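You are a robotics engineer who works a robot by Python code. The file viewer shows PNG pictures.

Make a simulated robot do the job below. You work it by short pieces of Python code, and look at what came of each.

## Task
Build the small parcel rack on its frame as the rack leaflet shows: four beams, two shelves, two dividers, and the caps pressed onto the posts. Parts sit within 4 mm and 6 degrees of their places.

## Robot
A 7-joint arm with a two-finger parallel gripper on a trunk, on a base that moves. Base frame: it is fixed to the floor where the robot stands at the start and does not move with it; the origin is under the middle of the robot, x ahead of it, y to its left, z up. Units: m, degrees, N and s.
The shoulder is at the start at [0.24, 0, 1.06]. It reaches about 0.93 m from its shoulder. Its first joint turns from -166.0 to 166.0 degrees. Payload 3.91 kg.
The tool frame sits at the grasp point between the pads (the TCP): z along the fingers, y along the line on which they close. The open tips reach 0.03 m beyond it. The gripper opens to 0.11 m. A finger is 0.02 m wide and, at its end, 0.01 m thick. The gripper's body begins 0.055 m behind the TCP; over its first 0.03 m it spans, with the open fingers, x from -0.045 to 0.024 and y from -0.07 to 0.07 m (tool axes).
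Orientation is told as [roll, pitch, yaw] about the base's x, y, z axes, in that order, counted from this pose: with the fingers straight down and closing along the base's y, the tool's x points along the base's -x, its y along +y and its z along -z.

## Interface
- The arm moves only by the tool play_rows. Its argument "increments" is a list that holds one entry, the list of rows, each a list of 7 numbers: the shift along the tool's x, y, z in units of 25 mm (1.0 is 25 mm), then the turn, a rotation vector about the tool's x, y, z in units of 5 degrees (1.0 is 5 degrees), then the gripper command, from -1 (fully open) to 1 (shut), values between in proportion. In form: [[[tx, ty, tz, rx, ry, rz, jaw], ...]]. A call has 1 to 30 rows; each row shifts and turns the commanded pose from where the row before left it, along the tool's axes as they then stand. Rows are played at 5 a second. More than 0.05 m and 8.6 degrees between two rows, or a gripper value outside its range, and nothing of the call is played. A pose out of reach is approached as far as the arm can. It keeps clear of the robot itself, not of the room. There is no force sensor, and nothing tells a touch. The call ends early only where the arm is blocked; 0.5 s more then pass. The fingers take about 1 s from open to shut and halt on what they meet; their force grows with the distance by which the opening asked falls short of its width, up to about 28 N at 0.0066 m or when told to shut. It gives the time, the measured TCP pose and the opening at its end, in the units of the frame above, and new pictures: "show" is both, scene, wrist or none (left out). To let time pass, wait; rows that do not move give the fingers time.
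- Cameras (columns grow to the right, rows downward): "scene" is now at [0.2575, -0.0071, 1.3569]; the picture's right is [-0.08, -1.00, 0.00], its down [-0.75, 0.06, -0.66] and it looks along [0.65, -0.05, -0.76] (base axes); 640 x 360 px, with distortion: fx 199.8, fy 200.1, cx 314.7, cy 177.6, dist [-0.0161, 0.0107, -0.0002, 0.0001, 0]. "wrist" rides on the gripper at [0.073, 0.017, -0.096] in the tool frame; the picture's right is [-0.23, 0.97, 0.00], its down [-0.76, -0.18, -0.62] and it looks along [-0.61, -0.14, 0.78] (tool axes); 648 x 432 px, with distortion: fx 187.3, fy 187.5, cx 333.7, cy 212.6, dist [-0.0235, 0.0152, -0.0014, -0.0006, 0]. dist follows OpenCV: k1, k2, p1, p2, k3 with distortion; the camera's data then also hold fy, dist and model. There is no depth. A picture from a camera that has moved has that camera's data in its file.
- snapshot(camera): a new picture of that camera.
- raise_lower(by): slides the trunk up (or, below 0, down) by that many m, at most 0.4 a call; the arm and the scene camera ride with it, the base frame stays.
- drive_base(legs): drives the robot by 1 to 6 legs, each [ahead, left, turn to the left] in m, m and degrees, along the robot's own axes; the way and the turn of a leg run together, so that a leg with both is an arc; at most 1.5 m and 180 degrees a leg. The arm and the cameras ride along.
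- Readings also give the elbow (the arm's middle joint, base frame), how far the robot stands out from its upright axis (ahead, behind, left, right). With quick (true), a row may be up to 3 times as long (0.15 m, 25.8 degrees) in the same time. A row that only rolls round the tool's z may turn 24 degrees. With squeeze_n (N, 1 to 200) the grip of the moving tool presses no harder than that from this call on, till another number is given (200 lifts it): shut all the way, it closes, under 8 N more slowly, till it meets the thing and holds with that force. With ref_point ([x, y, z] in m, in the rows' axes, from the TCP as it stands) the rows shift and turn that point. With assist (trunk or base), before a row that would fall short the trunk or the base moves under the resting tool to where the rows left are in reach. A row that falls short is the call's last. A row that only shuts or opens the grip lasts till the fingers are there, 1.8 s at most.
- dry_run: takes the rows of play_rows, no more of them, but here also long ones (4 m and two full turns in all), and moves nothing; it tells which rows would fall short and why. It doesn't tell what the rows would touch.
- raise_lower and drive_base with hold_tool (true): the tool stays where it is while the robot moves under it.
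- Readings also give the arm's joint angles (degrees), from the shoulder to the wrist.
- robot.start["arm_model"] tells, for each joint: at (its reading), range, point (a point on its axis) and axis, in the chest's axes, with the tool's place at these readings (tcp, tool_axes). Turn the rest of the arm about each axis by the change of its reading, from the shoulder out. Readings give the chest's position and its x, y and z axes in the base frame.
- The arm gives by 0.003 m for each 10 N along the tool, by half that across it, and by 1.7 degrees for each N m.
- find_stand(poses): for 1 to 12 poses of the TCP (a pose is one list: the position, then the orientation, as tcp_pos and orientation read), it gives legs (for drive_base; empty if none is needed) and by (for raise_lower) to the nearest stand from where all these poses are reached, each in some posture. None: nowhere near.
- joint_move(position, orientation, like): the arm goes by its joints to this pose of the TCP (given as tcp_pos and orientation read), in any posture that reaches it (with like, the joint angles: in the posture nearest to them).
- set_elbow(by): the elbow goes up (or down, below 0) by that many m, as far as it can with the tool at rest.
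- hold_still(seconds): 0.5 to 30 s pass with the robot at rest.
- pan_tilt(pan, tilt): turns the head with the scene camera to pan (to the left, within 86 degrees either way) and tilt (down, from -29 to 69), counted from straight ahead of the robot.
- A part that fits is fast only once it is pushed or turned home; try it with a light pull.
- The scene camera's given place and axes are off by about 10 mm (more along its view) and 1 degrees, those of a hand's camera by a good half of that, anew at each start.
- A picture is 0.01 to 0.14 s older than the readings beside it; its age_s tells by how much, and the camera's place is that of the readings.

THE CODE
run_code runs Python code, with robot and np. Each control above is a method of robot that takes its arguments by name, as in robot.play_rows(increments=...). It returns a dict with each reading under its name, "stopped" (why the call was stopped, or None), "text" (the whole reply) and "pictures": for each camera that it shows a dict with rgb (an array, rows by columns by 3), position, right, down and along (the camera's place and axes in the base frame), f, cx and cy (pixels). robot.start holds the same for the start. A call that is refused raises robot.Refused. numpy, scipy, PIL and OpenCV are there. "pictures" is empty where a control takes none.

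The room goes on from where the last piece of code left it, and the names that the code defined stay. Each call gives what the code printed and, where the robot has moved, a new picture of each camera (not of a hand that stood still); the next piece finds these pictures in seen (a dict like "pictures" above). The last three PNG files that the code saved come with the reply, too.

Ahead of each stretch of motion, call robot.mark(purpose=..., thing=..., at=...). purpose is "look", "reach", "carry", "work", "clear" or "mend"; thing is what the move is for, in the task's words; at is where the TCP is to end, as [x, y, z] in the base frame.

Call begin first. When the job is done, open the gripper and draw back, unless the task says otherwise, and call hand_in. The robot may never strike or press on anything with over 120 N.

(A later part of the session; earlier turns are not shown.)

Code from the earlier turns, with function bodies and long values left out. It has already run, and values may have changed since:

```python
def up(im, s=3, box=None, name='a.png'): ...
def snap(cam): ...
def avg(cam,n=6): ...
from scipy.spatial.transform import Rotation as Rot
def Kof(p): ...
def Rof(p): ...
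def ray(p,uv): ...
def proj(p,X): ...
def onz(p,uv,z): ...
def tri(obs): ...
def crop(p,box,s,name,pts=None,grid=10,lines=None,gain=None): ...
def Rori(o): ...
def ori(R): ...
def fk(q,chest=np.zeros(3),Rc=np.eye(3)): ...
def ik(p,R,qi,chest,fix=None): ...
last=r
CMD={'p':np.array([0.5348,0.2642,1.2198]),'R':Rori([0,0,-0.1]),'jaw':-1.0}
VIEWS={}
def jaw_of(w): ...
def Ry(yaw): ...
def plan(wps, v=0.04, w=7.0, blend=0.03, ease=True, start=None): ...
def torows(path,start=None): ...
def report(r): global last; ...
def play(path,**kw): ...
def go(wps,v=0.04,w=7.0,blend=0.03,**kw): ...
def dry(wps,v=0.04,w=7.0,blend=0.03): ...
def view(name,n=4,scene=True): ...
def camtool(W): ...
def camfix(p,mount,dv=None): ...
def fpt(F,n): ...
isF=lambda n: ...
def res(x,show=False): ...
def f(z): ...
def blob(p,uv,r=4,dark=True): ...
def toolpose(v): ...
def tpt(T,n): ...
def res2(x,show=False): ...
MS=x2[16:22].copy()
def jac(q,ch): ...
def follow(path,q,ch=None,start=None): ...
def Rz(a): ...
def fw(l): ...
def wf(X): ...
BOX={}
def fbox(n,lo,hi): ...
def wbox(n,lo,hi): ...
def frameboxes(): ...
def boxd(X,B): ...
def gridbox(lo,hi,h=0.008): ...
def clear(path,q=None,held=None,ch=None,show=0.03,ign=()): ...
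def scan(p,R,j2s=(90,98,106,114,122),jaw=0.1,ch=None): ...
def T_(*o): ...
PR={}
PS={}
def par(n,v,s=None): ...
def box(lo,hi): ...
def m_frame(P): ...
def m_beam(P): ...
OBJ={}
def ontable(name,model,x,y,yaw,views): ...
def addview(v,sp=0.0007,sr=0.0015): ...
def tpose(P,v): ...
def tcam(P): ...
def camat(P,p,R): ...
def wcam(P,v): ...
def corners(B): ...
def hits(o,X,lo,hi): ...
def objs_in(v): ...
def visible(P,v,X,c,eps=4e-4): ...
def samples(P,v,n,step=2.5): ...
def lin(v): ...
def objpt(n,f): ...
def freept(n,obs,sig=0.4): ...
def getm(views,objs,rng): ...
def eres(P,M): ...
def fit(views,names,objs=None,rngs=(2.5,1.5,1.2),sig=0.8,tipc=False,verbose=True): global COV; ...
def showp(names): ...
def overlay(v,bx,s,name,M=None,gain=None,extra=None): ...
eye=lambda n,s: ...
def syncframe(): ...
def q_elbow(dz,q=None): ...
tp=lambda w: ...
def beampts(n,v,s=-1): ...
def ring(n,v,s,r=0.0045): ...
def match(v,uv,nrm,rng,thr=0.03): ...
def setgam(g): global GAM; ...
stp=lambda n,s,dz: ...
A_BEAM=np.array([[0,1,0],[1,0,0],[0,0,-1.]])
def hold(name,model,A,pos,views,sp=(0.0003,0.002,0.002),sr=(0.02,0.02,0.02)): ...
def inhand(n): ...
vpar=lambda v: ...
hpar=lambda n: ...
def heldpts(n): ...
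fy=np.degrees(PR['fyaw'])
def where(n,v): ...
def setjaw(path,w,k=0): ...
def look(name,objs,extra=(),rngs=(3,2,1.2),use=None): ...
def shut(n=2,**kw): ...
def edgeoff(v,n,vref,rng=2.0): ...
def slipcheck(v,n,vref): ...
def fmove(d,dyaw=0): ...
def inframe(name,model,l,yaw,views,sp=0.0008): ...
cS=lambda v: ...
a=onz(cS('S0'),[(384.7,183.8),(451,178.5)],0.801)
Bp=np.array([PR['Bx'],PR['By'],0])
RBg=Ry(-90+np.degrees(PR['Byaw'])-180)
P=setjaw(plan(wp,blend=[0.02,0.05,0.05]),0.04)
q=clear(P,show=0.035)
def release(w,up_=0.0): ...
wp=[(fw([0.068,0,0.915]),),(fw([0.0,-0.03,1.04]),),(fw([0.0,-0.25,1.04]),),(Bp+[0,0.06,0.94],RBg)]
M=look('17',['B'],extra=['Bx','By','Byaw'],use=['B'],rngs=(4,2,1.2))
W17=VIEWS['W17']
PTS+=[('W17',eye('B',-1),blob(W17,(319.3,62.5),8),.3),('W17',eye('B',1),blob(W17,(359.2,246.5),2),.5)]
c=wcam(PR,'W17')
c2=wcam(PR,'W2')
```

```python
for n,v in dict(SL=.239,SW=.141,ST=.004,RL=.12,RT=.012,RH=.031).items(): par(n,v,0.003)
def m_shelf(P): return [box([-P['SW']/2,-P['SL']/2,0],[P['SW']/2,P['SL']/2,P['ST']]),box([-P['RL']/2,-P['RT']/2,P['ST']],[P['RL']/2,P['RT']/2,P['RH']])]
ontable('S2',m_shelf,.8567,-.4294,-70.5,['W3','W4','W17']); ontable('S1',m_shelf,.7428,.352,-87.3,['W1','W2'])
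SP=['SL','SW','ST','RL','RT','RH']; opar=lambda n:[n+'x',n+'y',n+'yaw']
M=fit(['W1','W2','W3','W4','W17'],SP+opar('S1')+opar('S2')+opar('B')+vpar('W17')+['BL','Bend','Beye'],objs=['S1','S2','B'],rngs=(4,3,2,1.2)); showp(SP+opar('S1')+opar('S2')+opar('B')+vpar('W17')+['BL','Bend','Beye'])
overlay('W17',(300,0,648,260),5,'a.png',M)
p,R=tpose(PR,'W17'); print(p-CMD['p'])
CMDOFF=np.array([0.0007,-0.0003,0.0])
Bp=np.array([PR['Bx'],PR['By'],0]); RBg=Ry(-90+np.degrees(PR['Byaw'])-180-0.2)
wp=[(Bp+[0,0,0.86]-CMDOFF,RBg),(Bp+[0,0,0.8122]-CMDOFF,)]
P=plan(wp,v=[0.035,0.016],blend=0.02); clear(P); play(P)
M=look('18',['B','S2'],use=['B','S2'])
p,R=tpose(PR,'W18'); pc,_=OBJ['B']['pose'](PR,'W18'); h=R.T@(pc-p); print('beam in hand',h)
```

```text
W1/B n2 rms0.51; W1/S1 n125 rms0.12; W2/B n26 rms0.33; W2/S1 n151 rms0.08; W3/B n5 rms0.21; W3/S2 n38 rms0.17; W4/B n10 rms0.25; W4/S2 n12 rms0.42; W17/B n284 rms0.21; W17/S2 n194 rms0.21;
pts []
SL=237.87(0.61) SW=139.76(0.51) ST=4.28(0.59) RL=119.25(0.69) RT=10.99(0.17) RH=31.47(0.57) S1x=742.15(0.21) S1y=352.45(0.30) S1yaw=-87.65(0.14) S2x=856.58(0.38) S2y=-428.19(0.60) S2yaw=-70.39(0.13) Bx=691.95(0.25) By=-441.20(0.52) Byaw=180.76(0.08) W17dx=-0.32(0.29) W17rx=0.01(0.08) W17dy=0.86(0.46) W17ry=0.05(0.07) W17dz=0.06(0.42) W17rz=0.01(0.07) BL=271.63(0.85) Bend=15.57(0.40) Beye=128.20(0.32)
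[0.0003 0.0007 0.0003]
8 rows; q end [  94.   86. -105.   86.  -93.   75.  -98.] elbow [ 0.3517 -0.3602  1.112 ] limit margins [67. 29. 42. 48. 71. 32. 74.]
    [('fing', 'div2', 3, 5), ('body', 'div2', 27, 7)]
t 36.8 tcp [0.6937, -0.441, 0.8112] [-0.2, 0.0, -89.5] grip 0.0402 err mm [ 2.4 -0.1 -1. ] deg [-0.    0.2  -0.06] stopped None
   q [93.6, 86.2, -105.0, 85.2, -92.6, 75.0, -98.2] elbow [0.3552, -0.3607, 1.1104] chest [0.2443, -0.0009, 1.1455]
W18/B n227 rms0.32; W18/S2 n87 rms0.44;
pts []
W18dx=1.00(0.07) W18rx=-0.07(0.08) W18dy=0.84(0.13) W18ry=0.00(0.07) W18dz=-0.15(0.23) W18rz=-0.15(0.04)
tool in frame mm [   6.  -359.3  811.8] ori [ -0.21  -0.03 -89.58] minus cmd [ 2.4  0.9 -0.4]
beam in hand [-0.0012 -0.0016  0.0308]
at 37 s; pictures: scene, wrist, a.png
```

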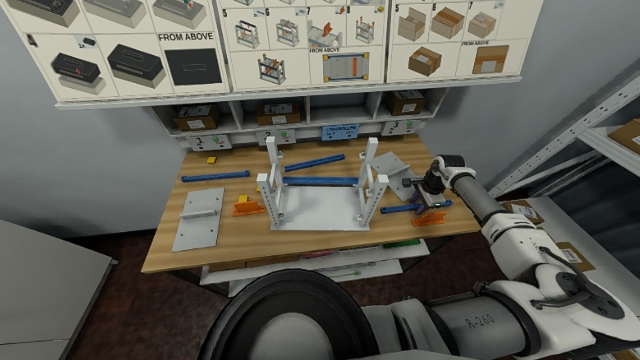

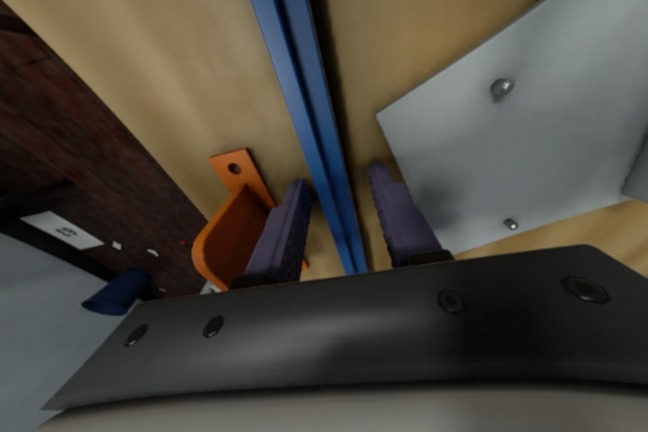

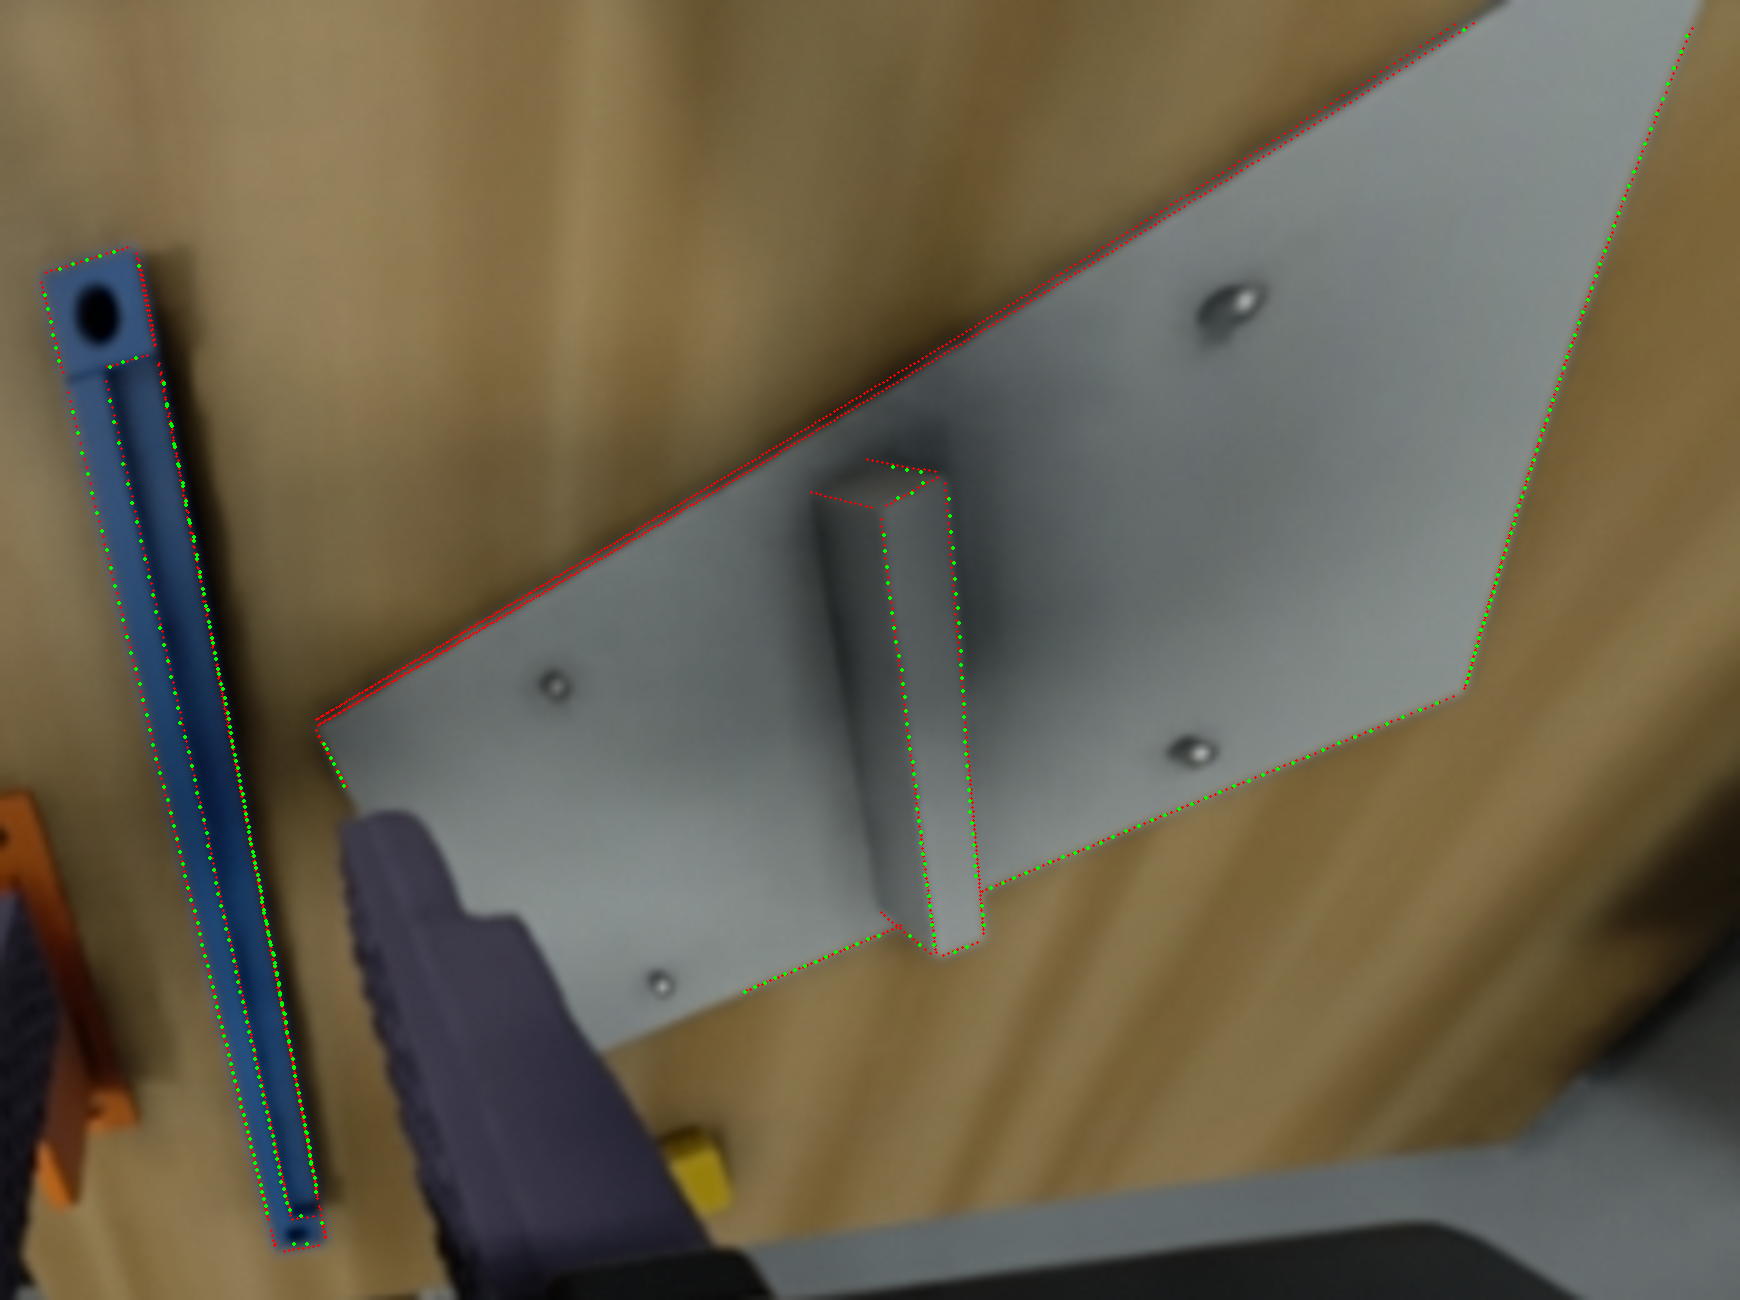

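```python
shut(3)
M=look('19',['S2'],use=['S2'])
A_BEAMF=A_BEAM@Rz(np.pi)
hold('HB',m_beam,A_BEAMF,[h[0],0,h[2]],['W19'],sp=(0.0003,0.001,0.0005),sr=(0.01,0.003,0.01))
M=fit(['W19'],hpar('HB'),objs=['HB'],rngs=(3,2,1.2)); showp(hpar('HB'))
def toolfor(n,l,yaw=0):
    hh,A=inhand(n); R=Rz(PR['fyaw']+np.radians(yaw))@A.T; y=ori(R)[2]; R=Ry(y); return fw(l)-R@hh,R
pF,RF=toolfor('HB',[-0.035,0.0003,0.870],180); print(pF,ori(RF))
wp=[(CMD['p']+[0,0,0.06],),(CMD['p']+[0,0.03,0.29],RF),(np.r_[pF[:2],1.105]-CMDOFF,RF),(np.r_[pF[:2],1.02]-CMDOFF,)]
P=plan(wp,v=[0.018,0.04,0.04,0.03],blend=[0.02,0.03,0.02]); q=clear(P,held=heldpts('HB'),ign=('div2',))
pF2,_=toolfor('HB',[-0.07,0.0003,0.870],180)
q=clear(plan([(pF,),(pF2,),(pF2-[0,0,0.022],)],start=dict(p=P[-1][0],R=RF,jaw=1),v=0.02,blend=0),q,held=heldpts('HB'),show=0.04)
```

```text
t 38.2 tcp [0.6935, -0.4409, 0.8114] [-0.1, 0.0, -89.5] grip 0.0175 err mm [ 2.2 -0.  -0.8] deg [-0.    0.1  -0.06] stopped None
   q [93.6, 86.2, -105.0, 85.2, -92.6, 74.9, -98.2] elbow [0.3552, -0.3607, 1.1104] chest [0.2442, -0.0008, 1.1455]
W19/S2 n94 rms0.22;
pts []
W19dx=0.25(0.13) W19rx=-0.01(0.08) W19dy=0.65(0.15) W19ry=-0.00(0.08) W19dz=-0.06(0.28) W19rz=-0.10(0.06)
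tool in frame mm [   5.2 -359.5  812. ] ori [ -0.13   0.02 -89.53] minus cmd [ 1.6  0.8 -0.2]
W19/HB n191 rms0.41;
pts []
HBx=-1.15(0.30) HBy=0.54(0.15) HBz=31.11(0.40) HBrx=-0.80(0.41) HBry=-0.06(0.17) HBrz=-0.41(0.06)
[ 0.697  -0.0769  0.9011] [  0.       0.     -97.4944]
22 rows; q end [ 80. 115. -88. 130. -69.  76. -35.] elbow [ 0.4352 -0.3156  1.2997] limit margins [66.  6. 42. 17. 72. 21. 74.]
    [('held', 'postFL', 13, 19), ('held', 'upbrFR', 13, 21), ('held', 'upbrFL', 13, 21), ('held', 'postFR', 13, 19), ('held', 'braceL', 20, 21), ('held', 'braceR', 21, 21)]
10 rows; q end [  76.  106. -109.  137.  -92.   65.  -24.] elbow [ 0.4604 -0.3311  1.2368] limit margins [ 84.  10.  38.  10.  72.  40. 138.]
    [('held', 'lobrFL', -9, 9), ('held', 'lobrFR', -9, 9), ('held', 'postFL', 2, 8), ('held', 'postFR', 2, 7), ('held', 'braceL', 8, 1), ('held', 'braceR', 8, 6), ('held', 'upbrFR', 13, 0), ('held', 'upbrFL', 13, 0), ('cam', 'upbrFL', 20, 8)]
at 38 s; pictures: scene, wrist
```

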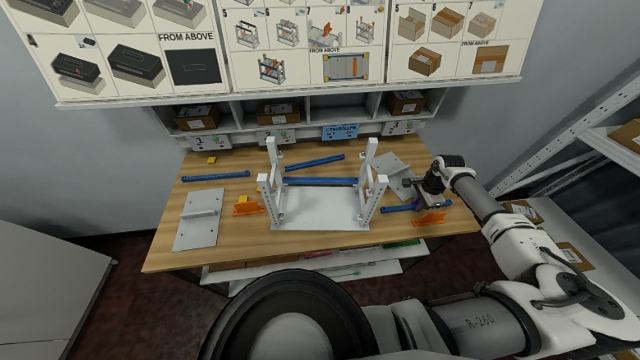

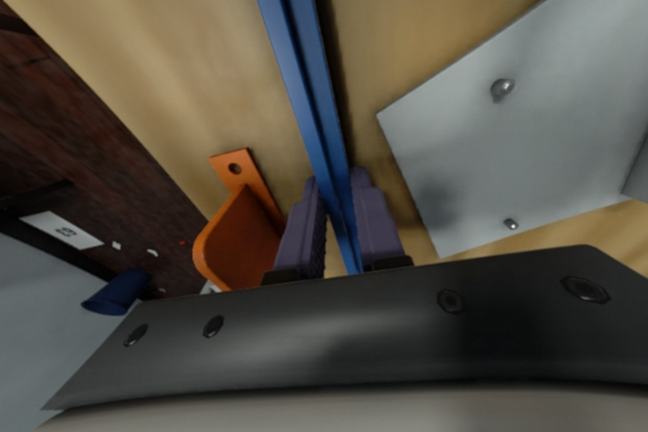

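```python
robot.mark(purpose="carry", thing="lower front beam", at=list(pF2-[0,0,0.021]))
play(plan([(CMD['p']+[0,0,0.045],)],v=0.015))
assert 0.016<last['grip_width']<0.019
M=look('20',['S2','HB'],use=['S2']); slipcheck('W20','HB','W19')
pF,RF=toolfor('HB',[-0.025,0.0003,0.870],180); RF=Ry(-90+fy-0.2)
wp=[(np.r_[CMD['p'][:2]+[0,0.025],1.105],RF),(np.r_[pF[:2],1.11]-CMDOFF,RF),(np.r_[pF[:2],1.03]-CMDOFF,)]
P=plan(wp,v=[0.035,0.035,0.025],blend=[0.04,0.02]); q=clear(P,held=heldpts('HB'),ign=('div2',)); play(P)
M=look('21',['D','LB','HB'],use=['frame','D','LB']); where('HB','W21'); slipcheck('W21','HB','W19')
overlay('W21',(100,0,560,300),4,'a.png',M)
```

```text
t 39.4 tcp [0.6926, -0.4417, 0.8578] [-0.2, 0.0, -89.5] grip 0.0175 err mm [ 1.3 -0.8  0.6] deg [-0.    0.2  -0.06] stopped None
   q [94.6, 89.9, -102.1, 87.5, -89.5, 78.1, -97.8] elbow [0.3475, -0.3601, 1.1396] chest [0.2443, -0.0009, 1.1454]
W20/S2 n255 rms0.47;
pts []
W20dx=-0.15(0.16) W20rx=0.23(0.07) W20dy=1.85(0.28) W20ry=0.10(0.07) W20dz=0.62(0.19) W20rz=-0.09(0.06)
tool in frame mm [   4.9 -359.4  858.7] ori [ -0.27   0.25 -89.55] minus cmd [1.3 0.9 1.5]
  slip px (0, 0, 2) [-1.01, -0.9, 0.04]
  slip px (0, 4, 6) [-0.92, -0.92, -0.01]
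  slip px (1, 4, 6) [0.04, 0.06, 0.03, -0.01]
  slip px (1, 5, 7) [0.15, 0.05, 0.0, 0.07]
21 rows; q end [ 79. 115. -87. 128. -68.  77. -36.] elbow [ 0.4396 -0.3128  1.3028] limit margins [66.  5. 46. 19. 75. 20. 75.]
    [('held', 'postFL', 23, 18), ('held', 'upbrFL', 23, 20), ('held', 'postFR', 24, 18), ('held', 'upbrFR', 24, 20), ('held', 'braceL', 30, 20)]
t 44.0 tcp [0.7086, -0.0781, 1.0291] [0.1, 0.0, -97.2] grip 0.0175 err mm [ 2.4 -0.3 -0.9] deg [-0.01 -0.1   0.06] stopped None
   q [77.9, 106.4, -82.8, 127.3, -72.7, 85.7, -33.1] elbow [0.4507, -0.3289, 1.2524] chest [0.2443, -0.0008, 1.146]
W21/frame n99 rms0.36; W21/D n295 rms0.13; W21/LB n331 rms0.27;
pts []
W21dx=-0.20(0.15) W21rx=0.04(0.06) W21dy=0.12(0.43) W21ry=-0.07(0.04) W21dz=-0.26(0.21) W21rz=0.09(0.04)
tool in frame mm [ -25.     1.7 1029.7] ori [  0.12   0.04 -97.1 ] minus cmd [ 1.3 -0.1 -0.3]
HB W21 in frame mm [-24.4   0.6 998.6] deg [   0.02    0.93 -179.61]
  slip px (0, 0, 2) [-0.8, -0.71, -0.73]
  slip px (0, 4, 6) [-0.61, -0.71, -0.62]
  slip px (1, 4, 6) [0.33, 0.15, 0.15, -0.54]
  slip px (1, 5, 7) [0.32, 0.29, 0.34, -0.11]
at 44 s; pictures: scene, wrist, a.png
```

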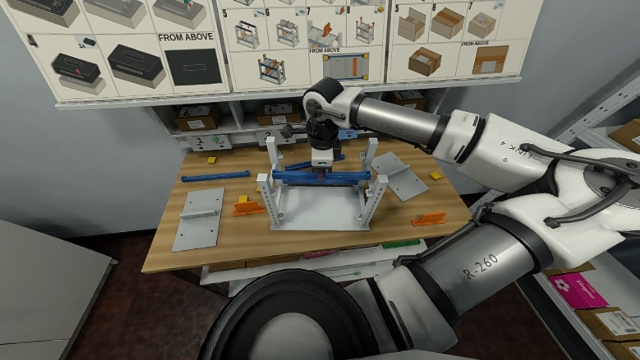

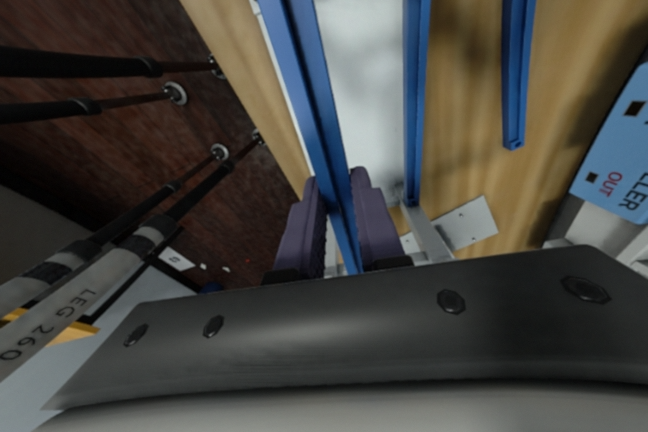

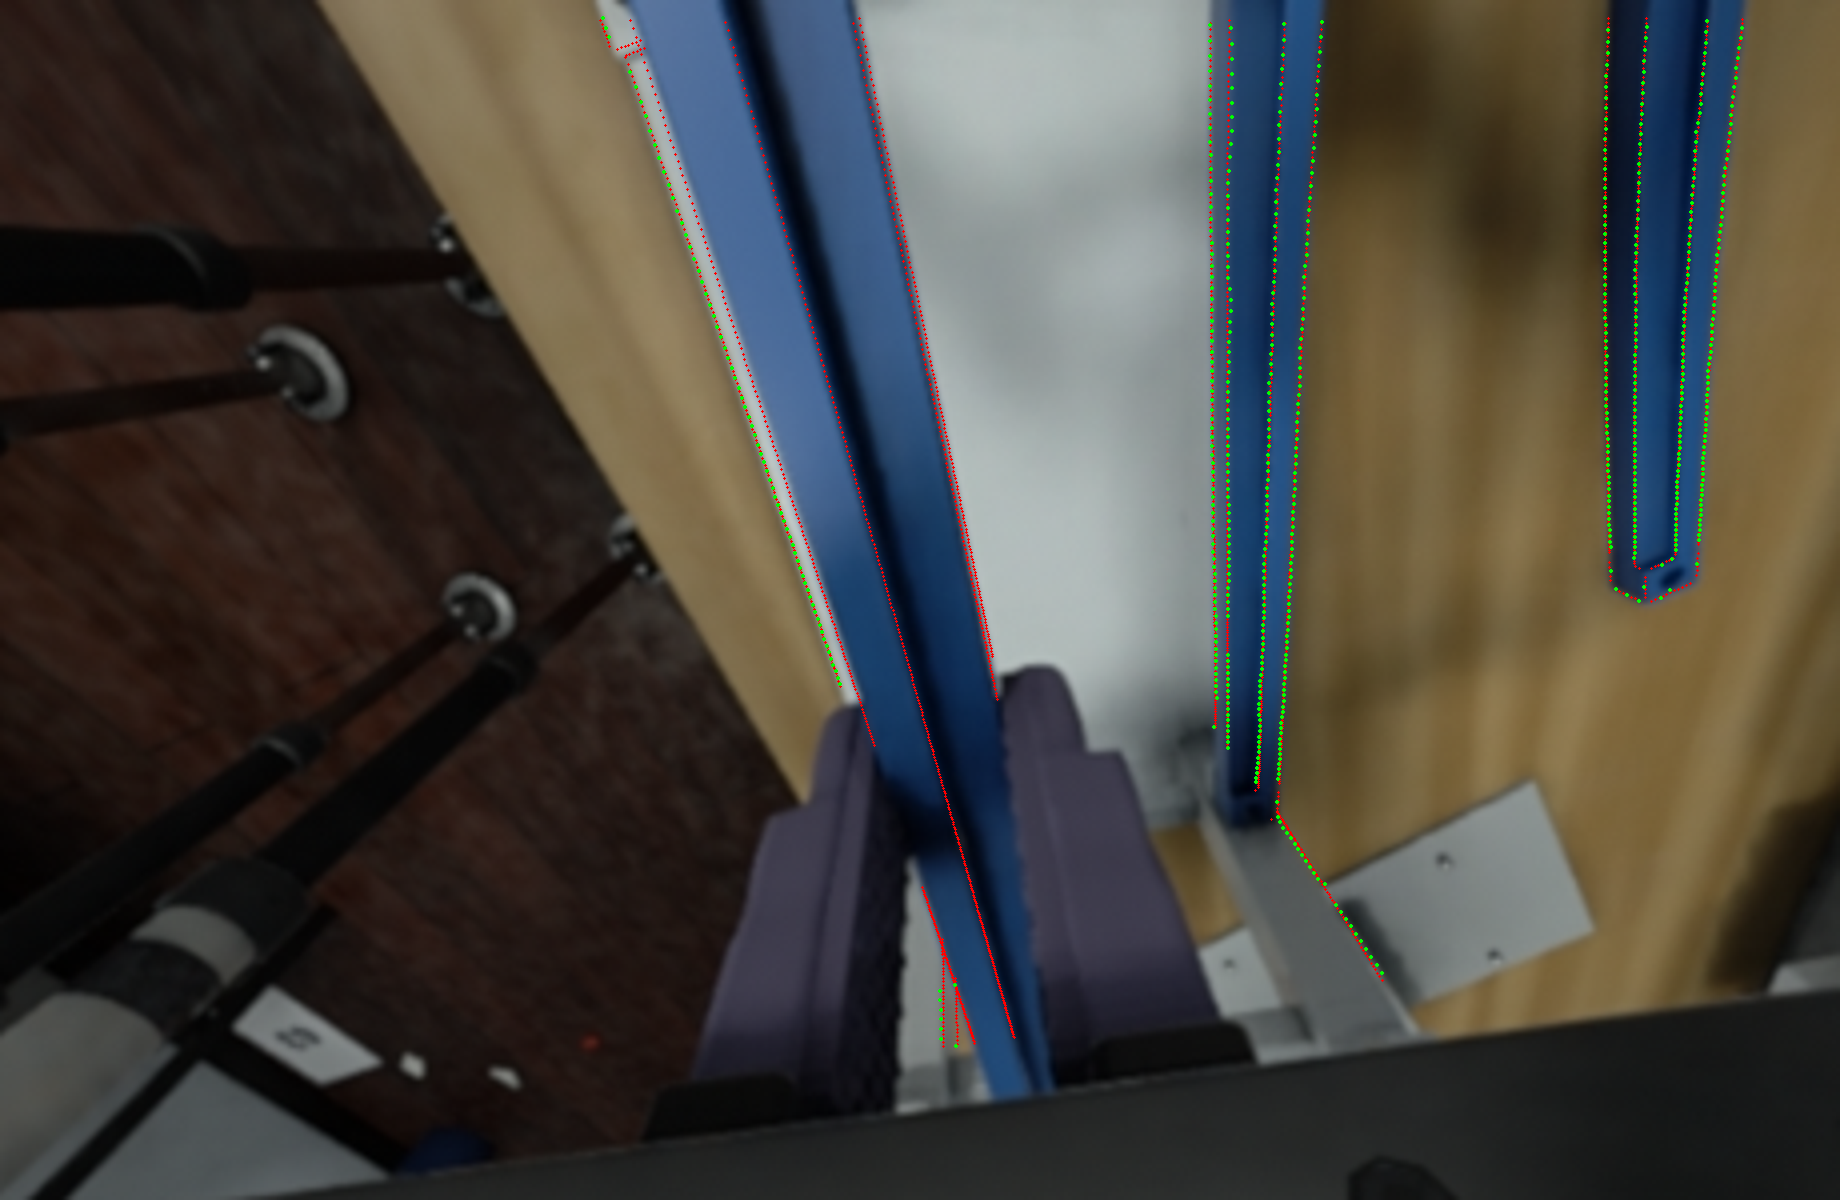

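```python
PS['HBrx']=0.002; OBJ['HB']['views']=['W19','W20','W21']
M=fit(['W20','W21'],hpar('HB'),objs=['HB'],rngs=(2,1.2)); showp(hpar('HB')); l,e=where('HB','W21')
def delta(n,v,l,yaw=0,zero=()):
    p,R=OBJ[n]['pose'](PR,v); d=np.array(l)-wf(p); dy=(yaw-np.degrees(Rot.from_matrix(Rz(PR['fyaw']).T@R).as_euler('xyz')[2])+180)%360-180
    return d,dy
d,dy=delta('HB','W21',[-0.025,0.0005,0.885],180); d2,_=delta('HB','W21',[-0.044,0.0005,0.8705],180); print(d,dy)
P=plan([fmove(d,dy),fmove(d2,dy)],v=[0.028,0.012],blend=0.012); clear(P,held=heldpts('HB'),show=0.04); play(P)
M=look('22',['D','LB','HB'],use=['frame','D','LB']); where('HB','W22')
overlay('W22',(100,0,648,300),3.5,'a.png',M)
```

```text
W20/HB n197 rms0.38; W21/HB n191 rms0.31;
pts []
HBx=-1.15(0.30) HBy=0.22(0.08) HBz=31.55(0.33) HBrx=-0.05(0.11) HBry=-0.12(0.16) HBrz=-0.37(0.05)
HB W21 in frame mm [-24.7   0.6 998.1] deg [   0.07    0.17 -179.64]
[-0.0003 -0.0001 -0.1131] -0.3559903438388119
8 rows; q end [  77.   98. -101.  133.  -91.   76.  -28.] elbow [ 0.4569 -0.341   1.1934] limit margins [ 86.  19.  46.  14.  73.  31. 139.]
    [('held', 'postFR', 4, 7), ('held', 'postFL', 4, 7), ('held', 'lobrFL', 7, 7), ('held', 'lobrFR', 7, 7), ('held', 'braceL', 8, 1), ('held', 'braceR', 9, 6), ('cam', 'upbrFL', 21, 7), ('held', 'upbrFL', 23, 0), ('held', 'upbrFR', 23, 1)]
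t 46.1 tcp [0.6872, -0.076, 0.9037] [0.0, 0.0, -97.7] grip 0.0175 err mm [ 0.2 -0.5  1.3] deg [ 0.    0.   -0.08] stopped None
   q [77.1, 98.8, -100.7, 132.7, -90.7, 76.3, -27.6] elbow [0.4546, -0.3384, 1.1956] chest [0.2443, -0.0009, 1.146]
W22/frame n241 rms0.32; W22/D n123 rms0.32; W22/LB n427 rms0.50;
pts []
W22dx=0.29(0.08) W22rx=0.01(0.05) W22dy=1.07(0.34) W22ry=-0.02(0.02) W22dz=0.03(0.08) W22rz=0.02(0.04)
tool in frame mm [-45.    2.2 903.4] ori [ -0.01  -0.07 -97.62] minus cmd [0.7 0.5 1. ]
HB W22 in frame mm [-44.8   1.  871.8] deg [  0.18   0.04 179.84]
at 46 s; pictures: scene, wrist, a.png
```

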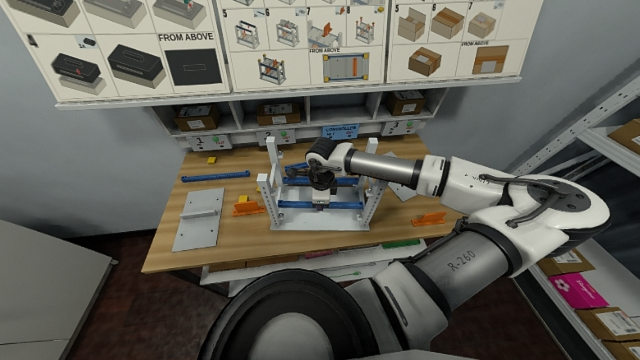

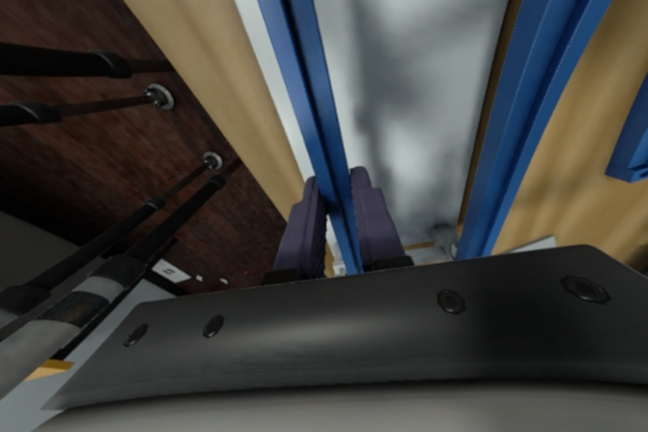

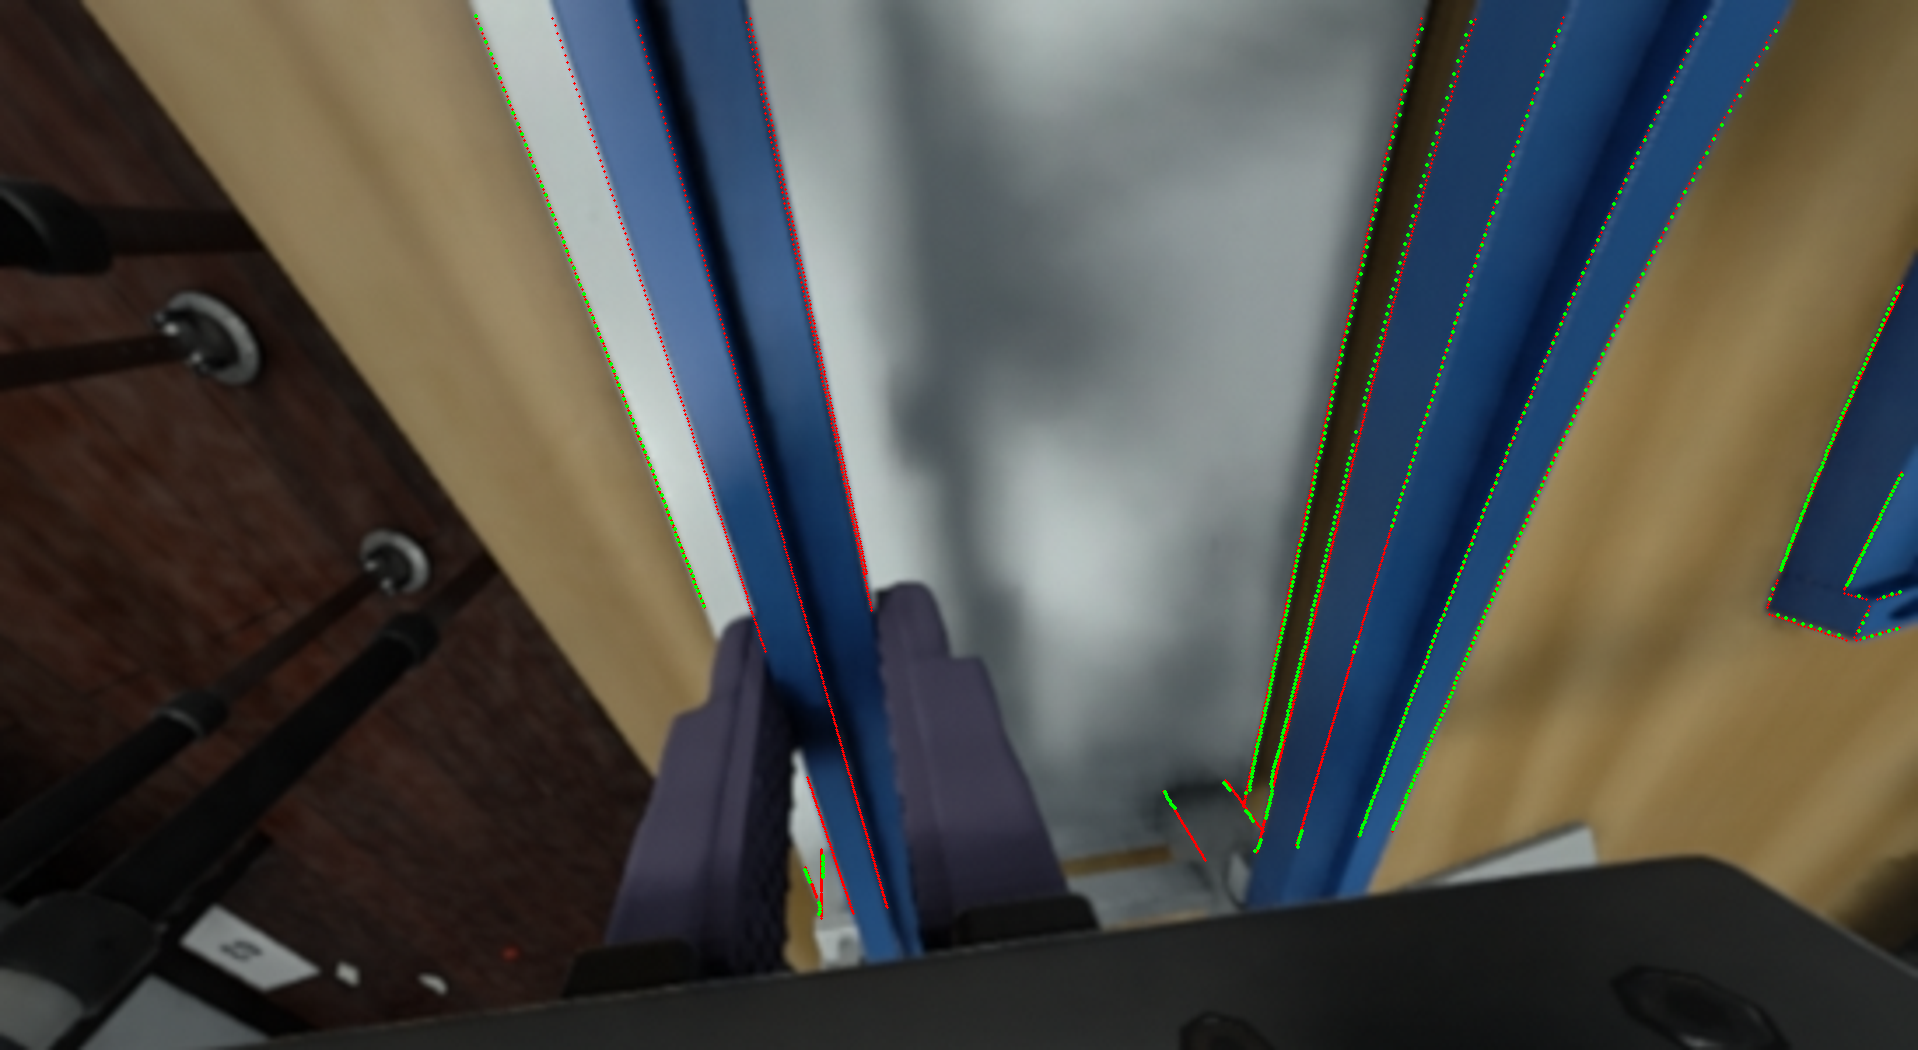

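```python
d,dy=delta('HB','W22',[-PR['b'],0.0007,0.8695],180); print(d,dy)
play(plan([fmove(d,dy)],v=0.008))
M=look('23',['LB','HB'],use=['frame','LB']); where('HB','W23'); slipcheck('W23','HB','W22')
overlay('W23',(100,0,648,300),3.5,'a.png',M)
```

```text
[-0.0251 -0.0003 -0.0023] 0.16024656433495466
t 47.5 tcp [0.664, -0.0728, 0.8994] [0.0, 0.0, -97.7] grip 0.0175 err mm [ 2.  -0.1 -0.7] deg [ 0.    0.   -0.24] stopped None
   q [79.5, 99.1, -101.4, 137.0, -92.1, 75.7, -25.6] elbow [0.4441, -0.3464, 1.1982] chest [0.2443, -0.0008, 1.146]
W23/frame n158 rms0.19; W23/LB n435 rms0.18;
pts []
W23dx=0.73(0.20) W23rx=0.05(0.06) W23dy=0.50(0.46) W23ry=0.22(0.05) W23dz=0.47(0.16) W23rz=0.00(0.05)
tool in frame mm [-68.8   1.6 900.4] ori [ -0.23  -0.06 -97.63] minus cmd [1.9 0.1 0.4]
HB W23 in frame mm [-68.7   0.4 868.9] deg [  0.18  -0.18 179.82]
  slip px (0, 0, 2) [0.12, 0.0, 0.0]
  slip px (0, 4, 6) [0.13, 0.01, 0.01]
  slip px (1, 4, 6) [-0.01, 0.02, 0.02, -0.18]
  slip px (1, 5, 7) [-0.17, -0.17, -0.02, -0.06]
at 48 s; pictures: scene, wrist, a.png
```

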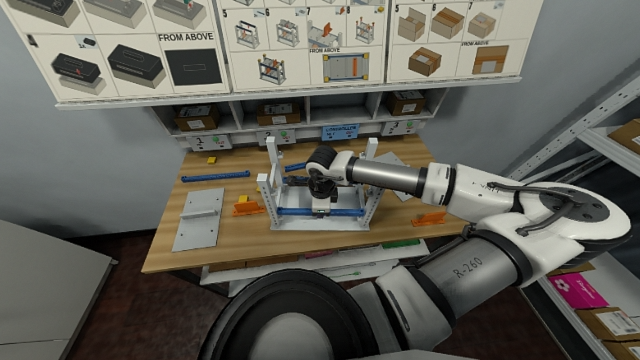

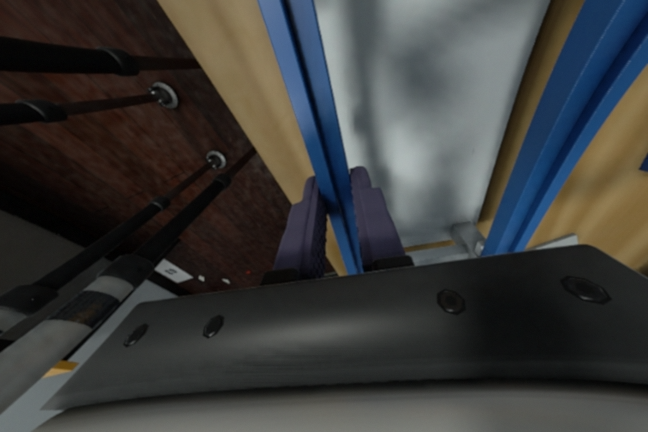

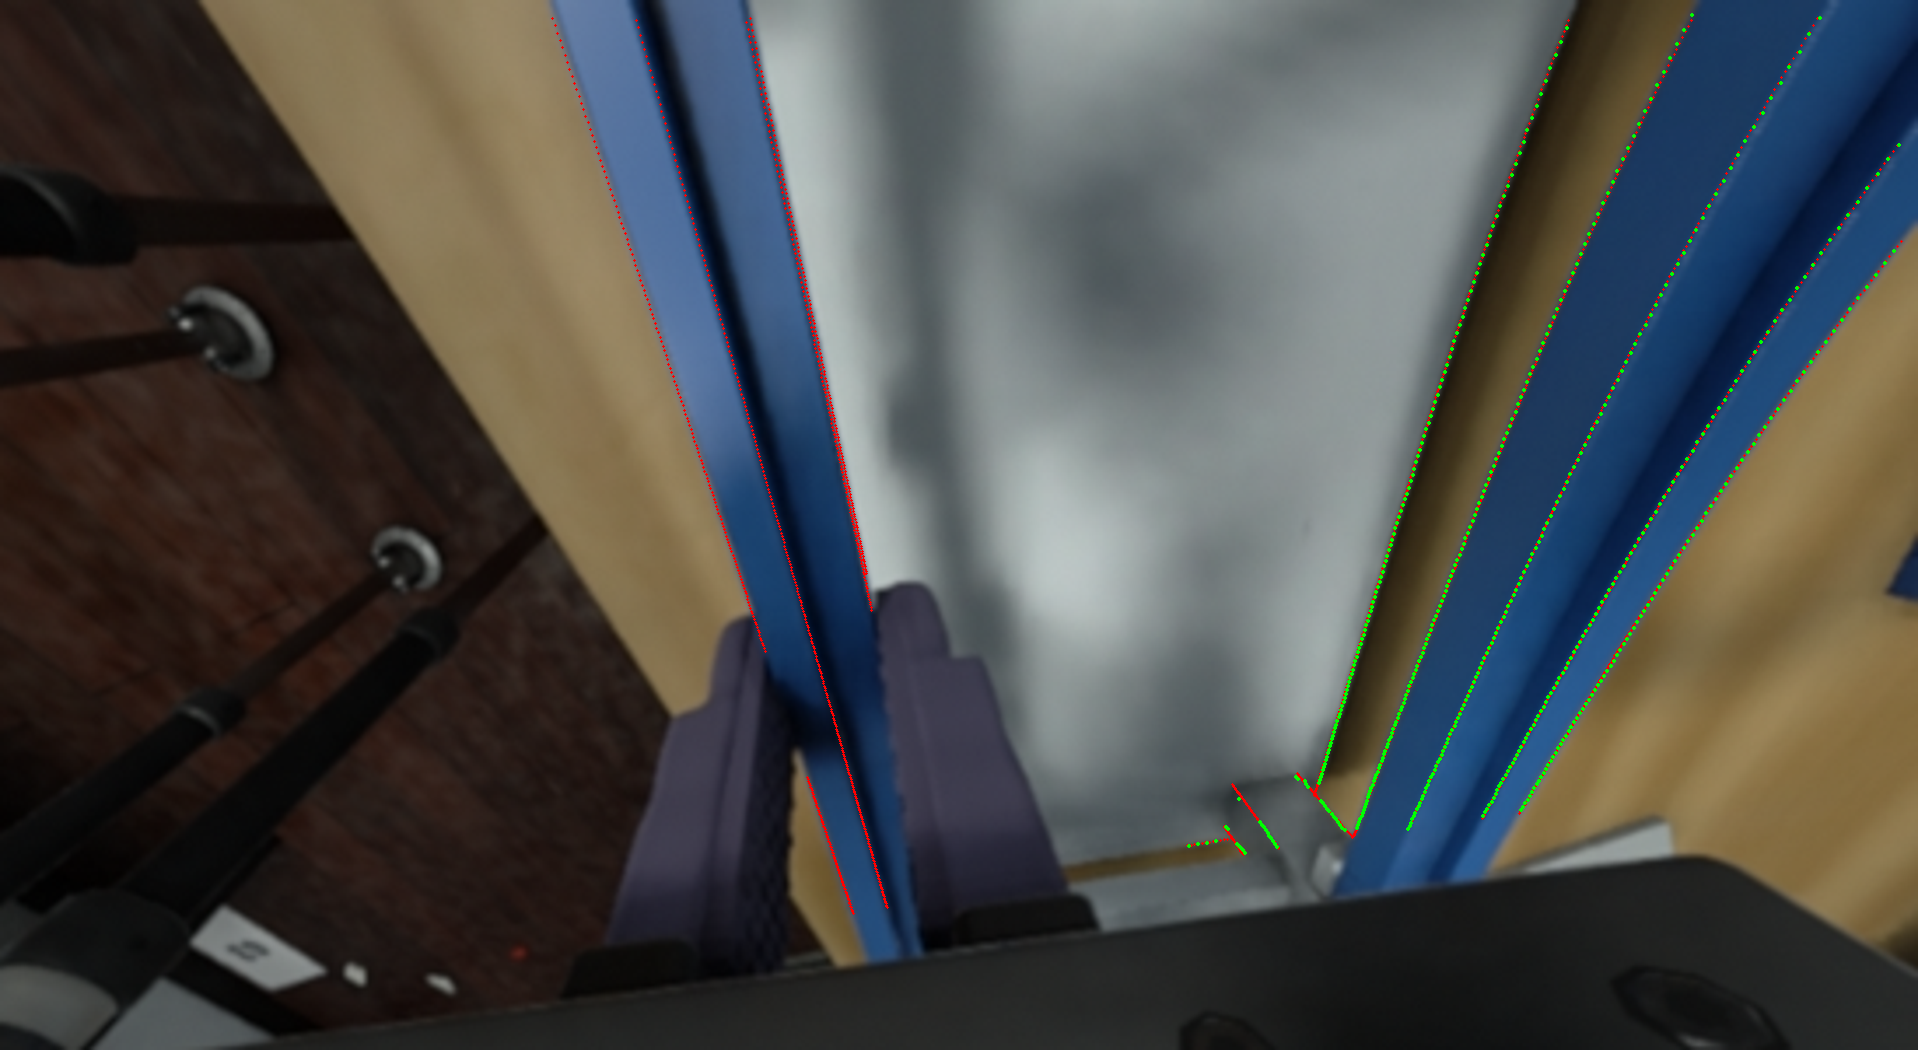

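```python
play(plan([fmove([-0.0008,0.0002,-0.003],0.1),fmove([-0.0008,0.0002,-0.0235],0.1)],v=0.005,blend=0))
M=look('24',['LB','HB'],use=['frame','LB'],rngs=(5,3,2,1.2)); where('HB','W24'); slipcheck('W24','HB','W23')
crop(VIEWS['S24'],(255,185,385,235),14,'b.png',grid=0)
```

```text
t 48.9 tcp [0.6626, -0.0735, 0.88] [0.1, 0.0, -97.2] grip 0.0175 err mm [ 1.3 -1.1  3.4] deg [-0.01 -0.1   0.16] stopped None
   q [78.8, 97.6, -104.8, 136.6, -95.6, 74.3, -25.4] elbow [0.4469, -0.344, 1.1866] chest [0.2448, 0.0, 1.1467]
W24/frame n123 rms0.13; W24/LB n273 rms0.31;
pts []
W24dx=0.91(0.22) W24rx=0.05(0.06) W24dy=0.42(0.57) W24ry=0.31(0.05) W24dz=0.70(0.14) W24rz=0.03(0.06)
tool in frame mm [-69.8   1.2 880. ] ori [ -0.22  -0.   -97.11] minus cmd [ 1.7 -0.5  3.4]
HB W24 in frame mm [-69.7   0.  848.4] deg [   0.12   -0.17 -179.66]
  slip px (0, 0, 2) [0.03, -0.01, -0.02]
  slip px (0, 4, 6) [0.03, 0.01, -0.02]
  slip px (1, 4, 6) [0.03, 0.0, -0.03, 0.01]
  slip px (1, 5, 7) [0.07, 0.06, 0.01, 0.03]
at 49 s; pictures: scene, wrist, b.png
```

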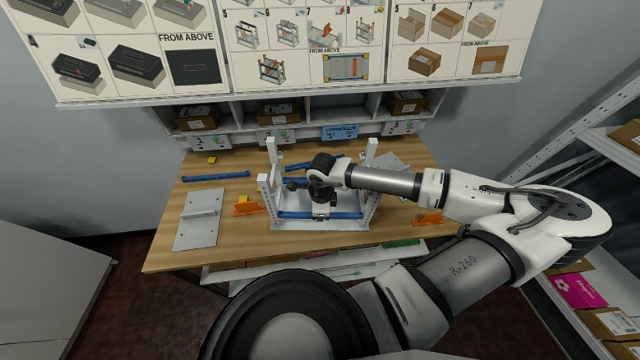

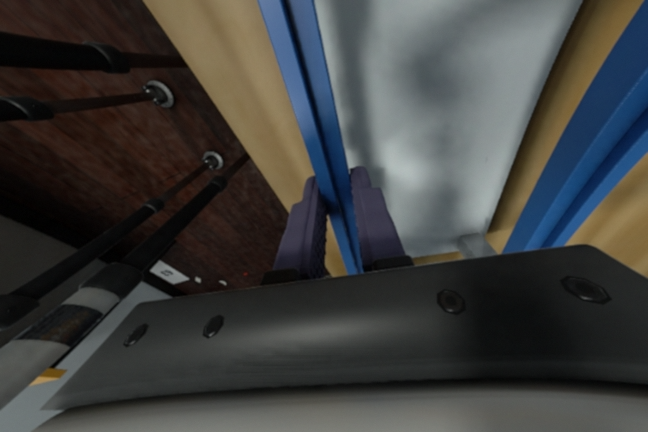

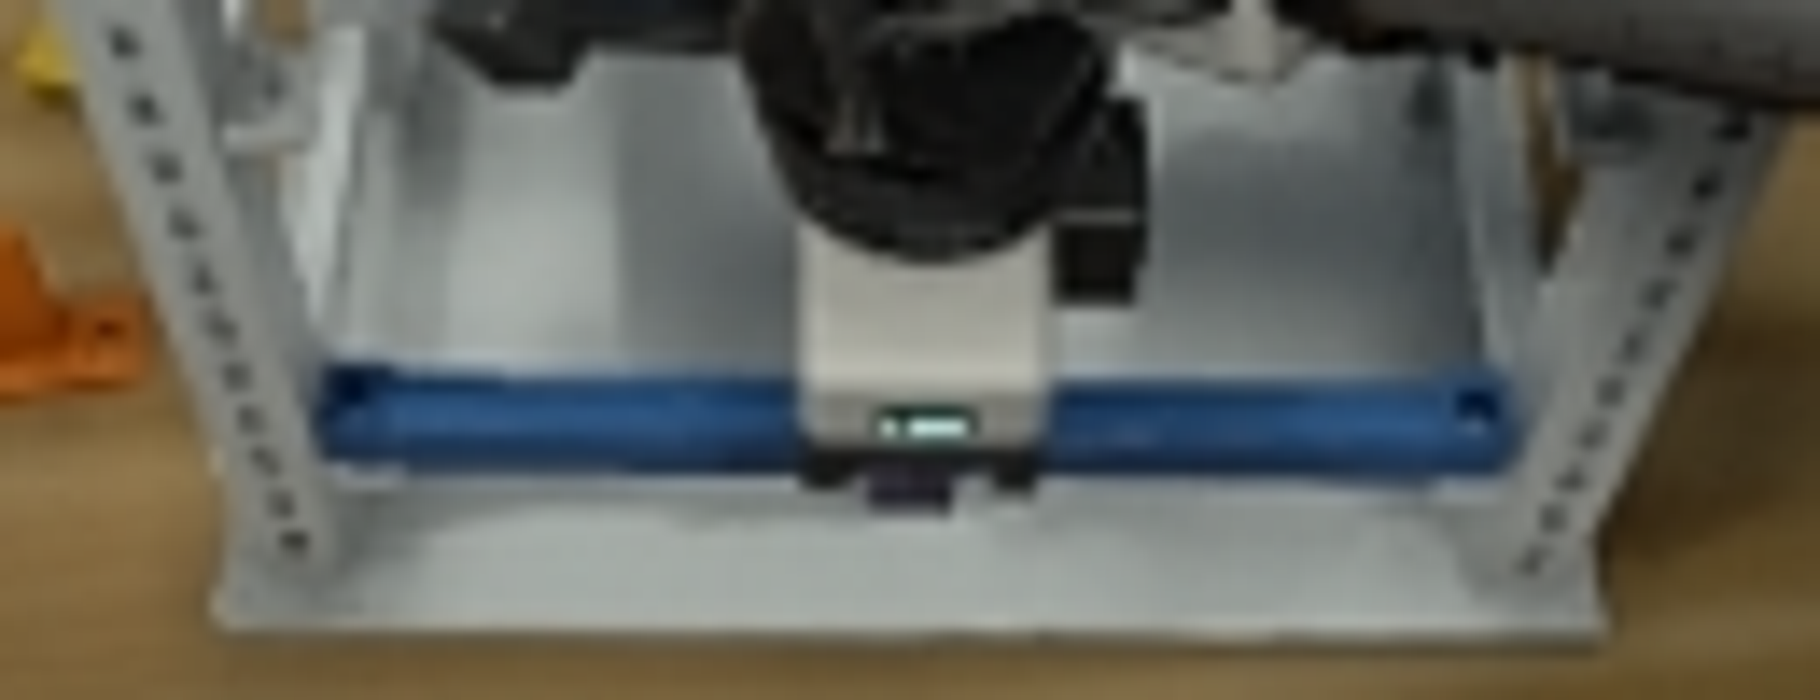

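```python
inframe('LF',m_beam,[-0.07,0.0005,0.8487],180,[]); fbox('beamLF',[-.079,-.136,.8487],[-.061,.136,.869])
BOX['div2']=(np.array([.632,-.466,.815]),np.array([.012,.062,.035]),np.eye(3))
print('div1 holes',onz(cS('S17'),[(234,211.7),(262,207.8)],0.786))
wbox('div1',[0.725,0.13,0.78],[0.76,0.255,0.85])
S1p=np.array([PR['S1x'],PR['S1y'],0]); RS1=Ry(np.degrees(PR['S1yaw']))
wp=[(fw([-0.066,0,0.915]),),(fw([0.0,0.03,1.045]),),(fw([0.0,0.25,1.045]),),(S1p+[0,0,0.95],RS1)]
P=setjaw(plan(wp,blend=[0.02,0.05,0.05]),0.04); q=clear(P,show=0.04)
st=dict(p=P[-1][0],R=P[-1][1],jaw=P[-1][2])
for dz in (0,0.04,0.08):
    q2=q_elbow(dz,q); clear(plan([(S1p+[0,0,0.817],)],start=st),q2,show=0.05)
```

```text
div1 holes [[0.7455 0.2327 0.786 ]
 [0.7509 0.1308 0.786 ]]
17 rows; q end [   6.  103. -101.   97.  -78.   78.   -4.] elbow [ 0.6987 -0.0005  1.2211] limit margins [ 85.  13.  45.  10.  71.  30. 142.]
    [('fing', 'beamLF', 10, 0), ('fing', 'postBL', 20, 7), ('fing', 'postFL', 20, 7), ('cam', 'upbrFL', 20, 0), ('fing', 'upbrFL', 34, 7), ('fing', 'upbrBL', 34, 7), ('cam', 'postFL', 34, 2)]
5 rows; q end [   3.   92. -111.   93.  -89.   69.   -3.] elbow [0.7059 0.0162 1.1504] limit margins [159.  23.  36.  50.  75.  38. 169.]
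    [('fore', 'postFL', 17, 4), ('elbow', 'postFL', 36, 4)]
5 rows; q end [  -0.   99. -118.   93.  -81.   62.   -3.] elbow [0.7024 0.0336 1.1882] limit margins [161.  15.  29.  50.  83.  45. 167.]
    [('fore', 'postFL', 45, 4)]
5 rows; q end [  -5.  106. -127.   93.  -72.   54.   -5.] elbow [0.6928 0.058  1.2262] limit margins [159.   8.  20.  50.  92.  53. 163.]
    []
at 49 s; pictures: none, as the robot has not moved
```

```python
robot.mark(purpose="work", thing="lower front beam", at=list(CMD['p']))
play(plan([fmove([0,0,-0.003])],v=0.005))
robot.mark(purpose="clear", thing="lower front beam", at=list(fw([0,0.03,1.045])))
release(0.04,0.0058); assert last['grip_width']>0.03
robot.mark(purpose="reach", thing="lower shelf", at=list(S1p+[0,0,0.817]))
wp=[(fw([-0.066,0,0.915]),),(fw([0.0,0.03,1.045]),),(fw([0.0,0.25,1.045]),),(S1p+[0,0,0.95],RS1)]
go(wp,blend=[0.02,0.05,0.05])
M=look('25',['S1'],extra=opar('S1'),use=['S1'],rngs=(4,2,1.2))
overlay('W25',(100,0,648,300),3.5,'a.png',M)
```

```text
t 49.3 tcp [0.6626, -0.0735, 0.88] [0.1, 0.0, -97.2] grip 0.0175 err mm [ 1.3 -1.1  6.4] deg [-0.01 -0.1   0.16] stopped None
   q [78.8, 97.6, -104.9, 136.5, -95.7, 74.3, -25.4] elbow [0.4469, -0.344, 1.1866] chest [0.2443, 0.0, 1.1469]
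t 50.2 tcp [0.663, -0.0716, 0.8806] [0.1, 0.0, -97.1] grip 0.0404 err mm [1.7 0.8 1.2] deg [-0.01 -0.1   0.26] stopped None
   q [78.7, 97.7, -104.6, 136.7, -95.5, 74.4, -25.2] elbow [0.4496, -0.345, 1.1859] chest [0.2452, 0.0, 1.1465]
t 54.0 tcp [0.7428, 0.3548, 0.9505] [0.1, 0.1, -87.6] grip 0.0404 err mm [0.6 2.4 0.5] deg [ 0.1  -0.1   0.05] stopped None
   q [5.7, 100.4, -98.3, 96.4, -80.6, 80.7, -3.3] elbow [0.7004, 0.0023, 1.2063] chest [0.2447, 0.0002, 1.1484]
W25/S1 n379 rms0.17;
pts []
W25dx=0.01(0.70) W25rx=-0.02(0.08) W25dy=0.01(0.70) W25ry=0.01(0.07) W25dz=1.07(0.20) W25rz=0.00(0.09) S1x=743.02(0.74) S1y=351.27(0.74) S1yaw=-87.57(0.09)
tool in frame mm [-43.  434.  951.6] ori [  0.13  -0.02 -87.58] minus cmd [0.7 0.9 1.6]
at 54 s; pictures: scene, wrist, a.png
```

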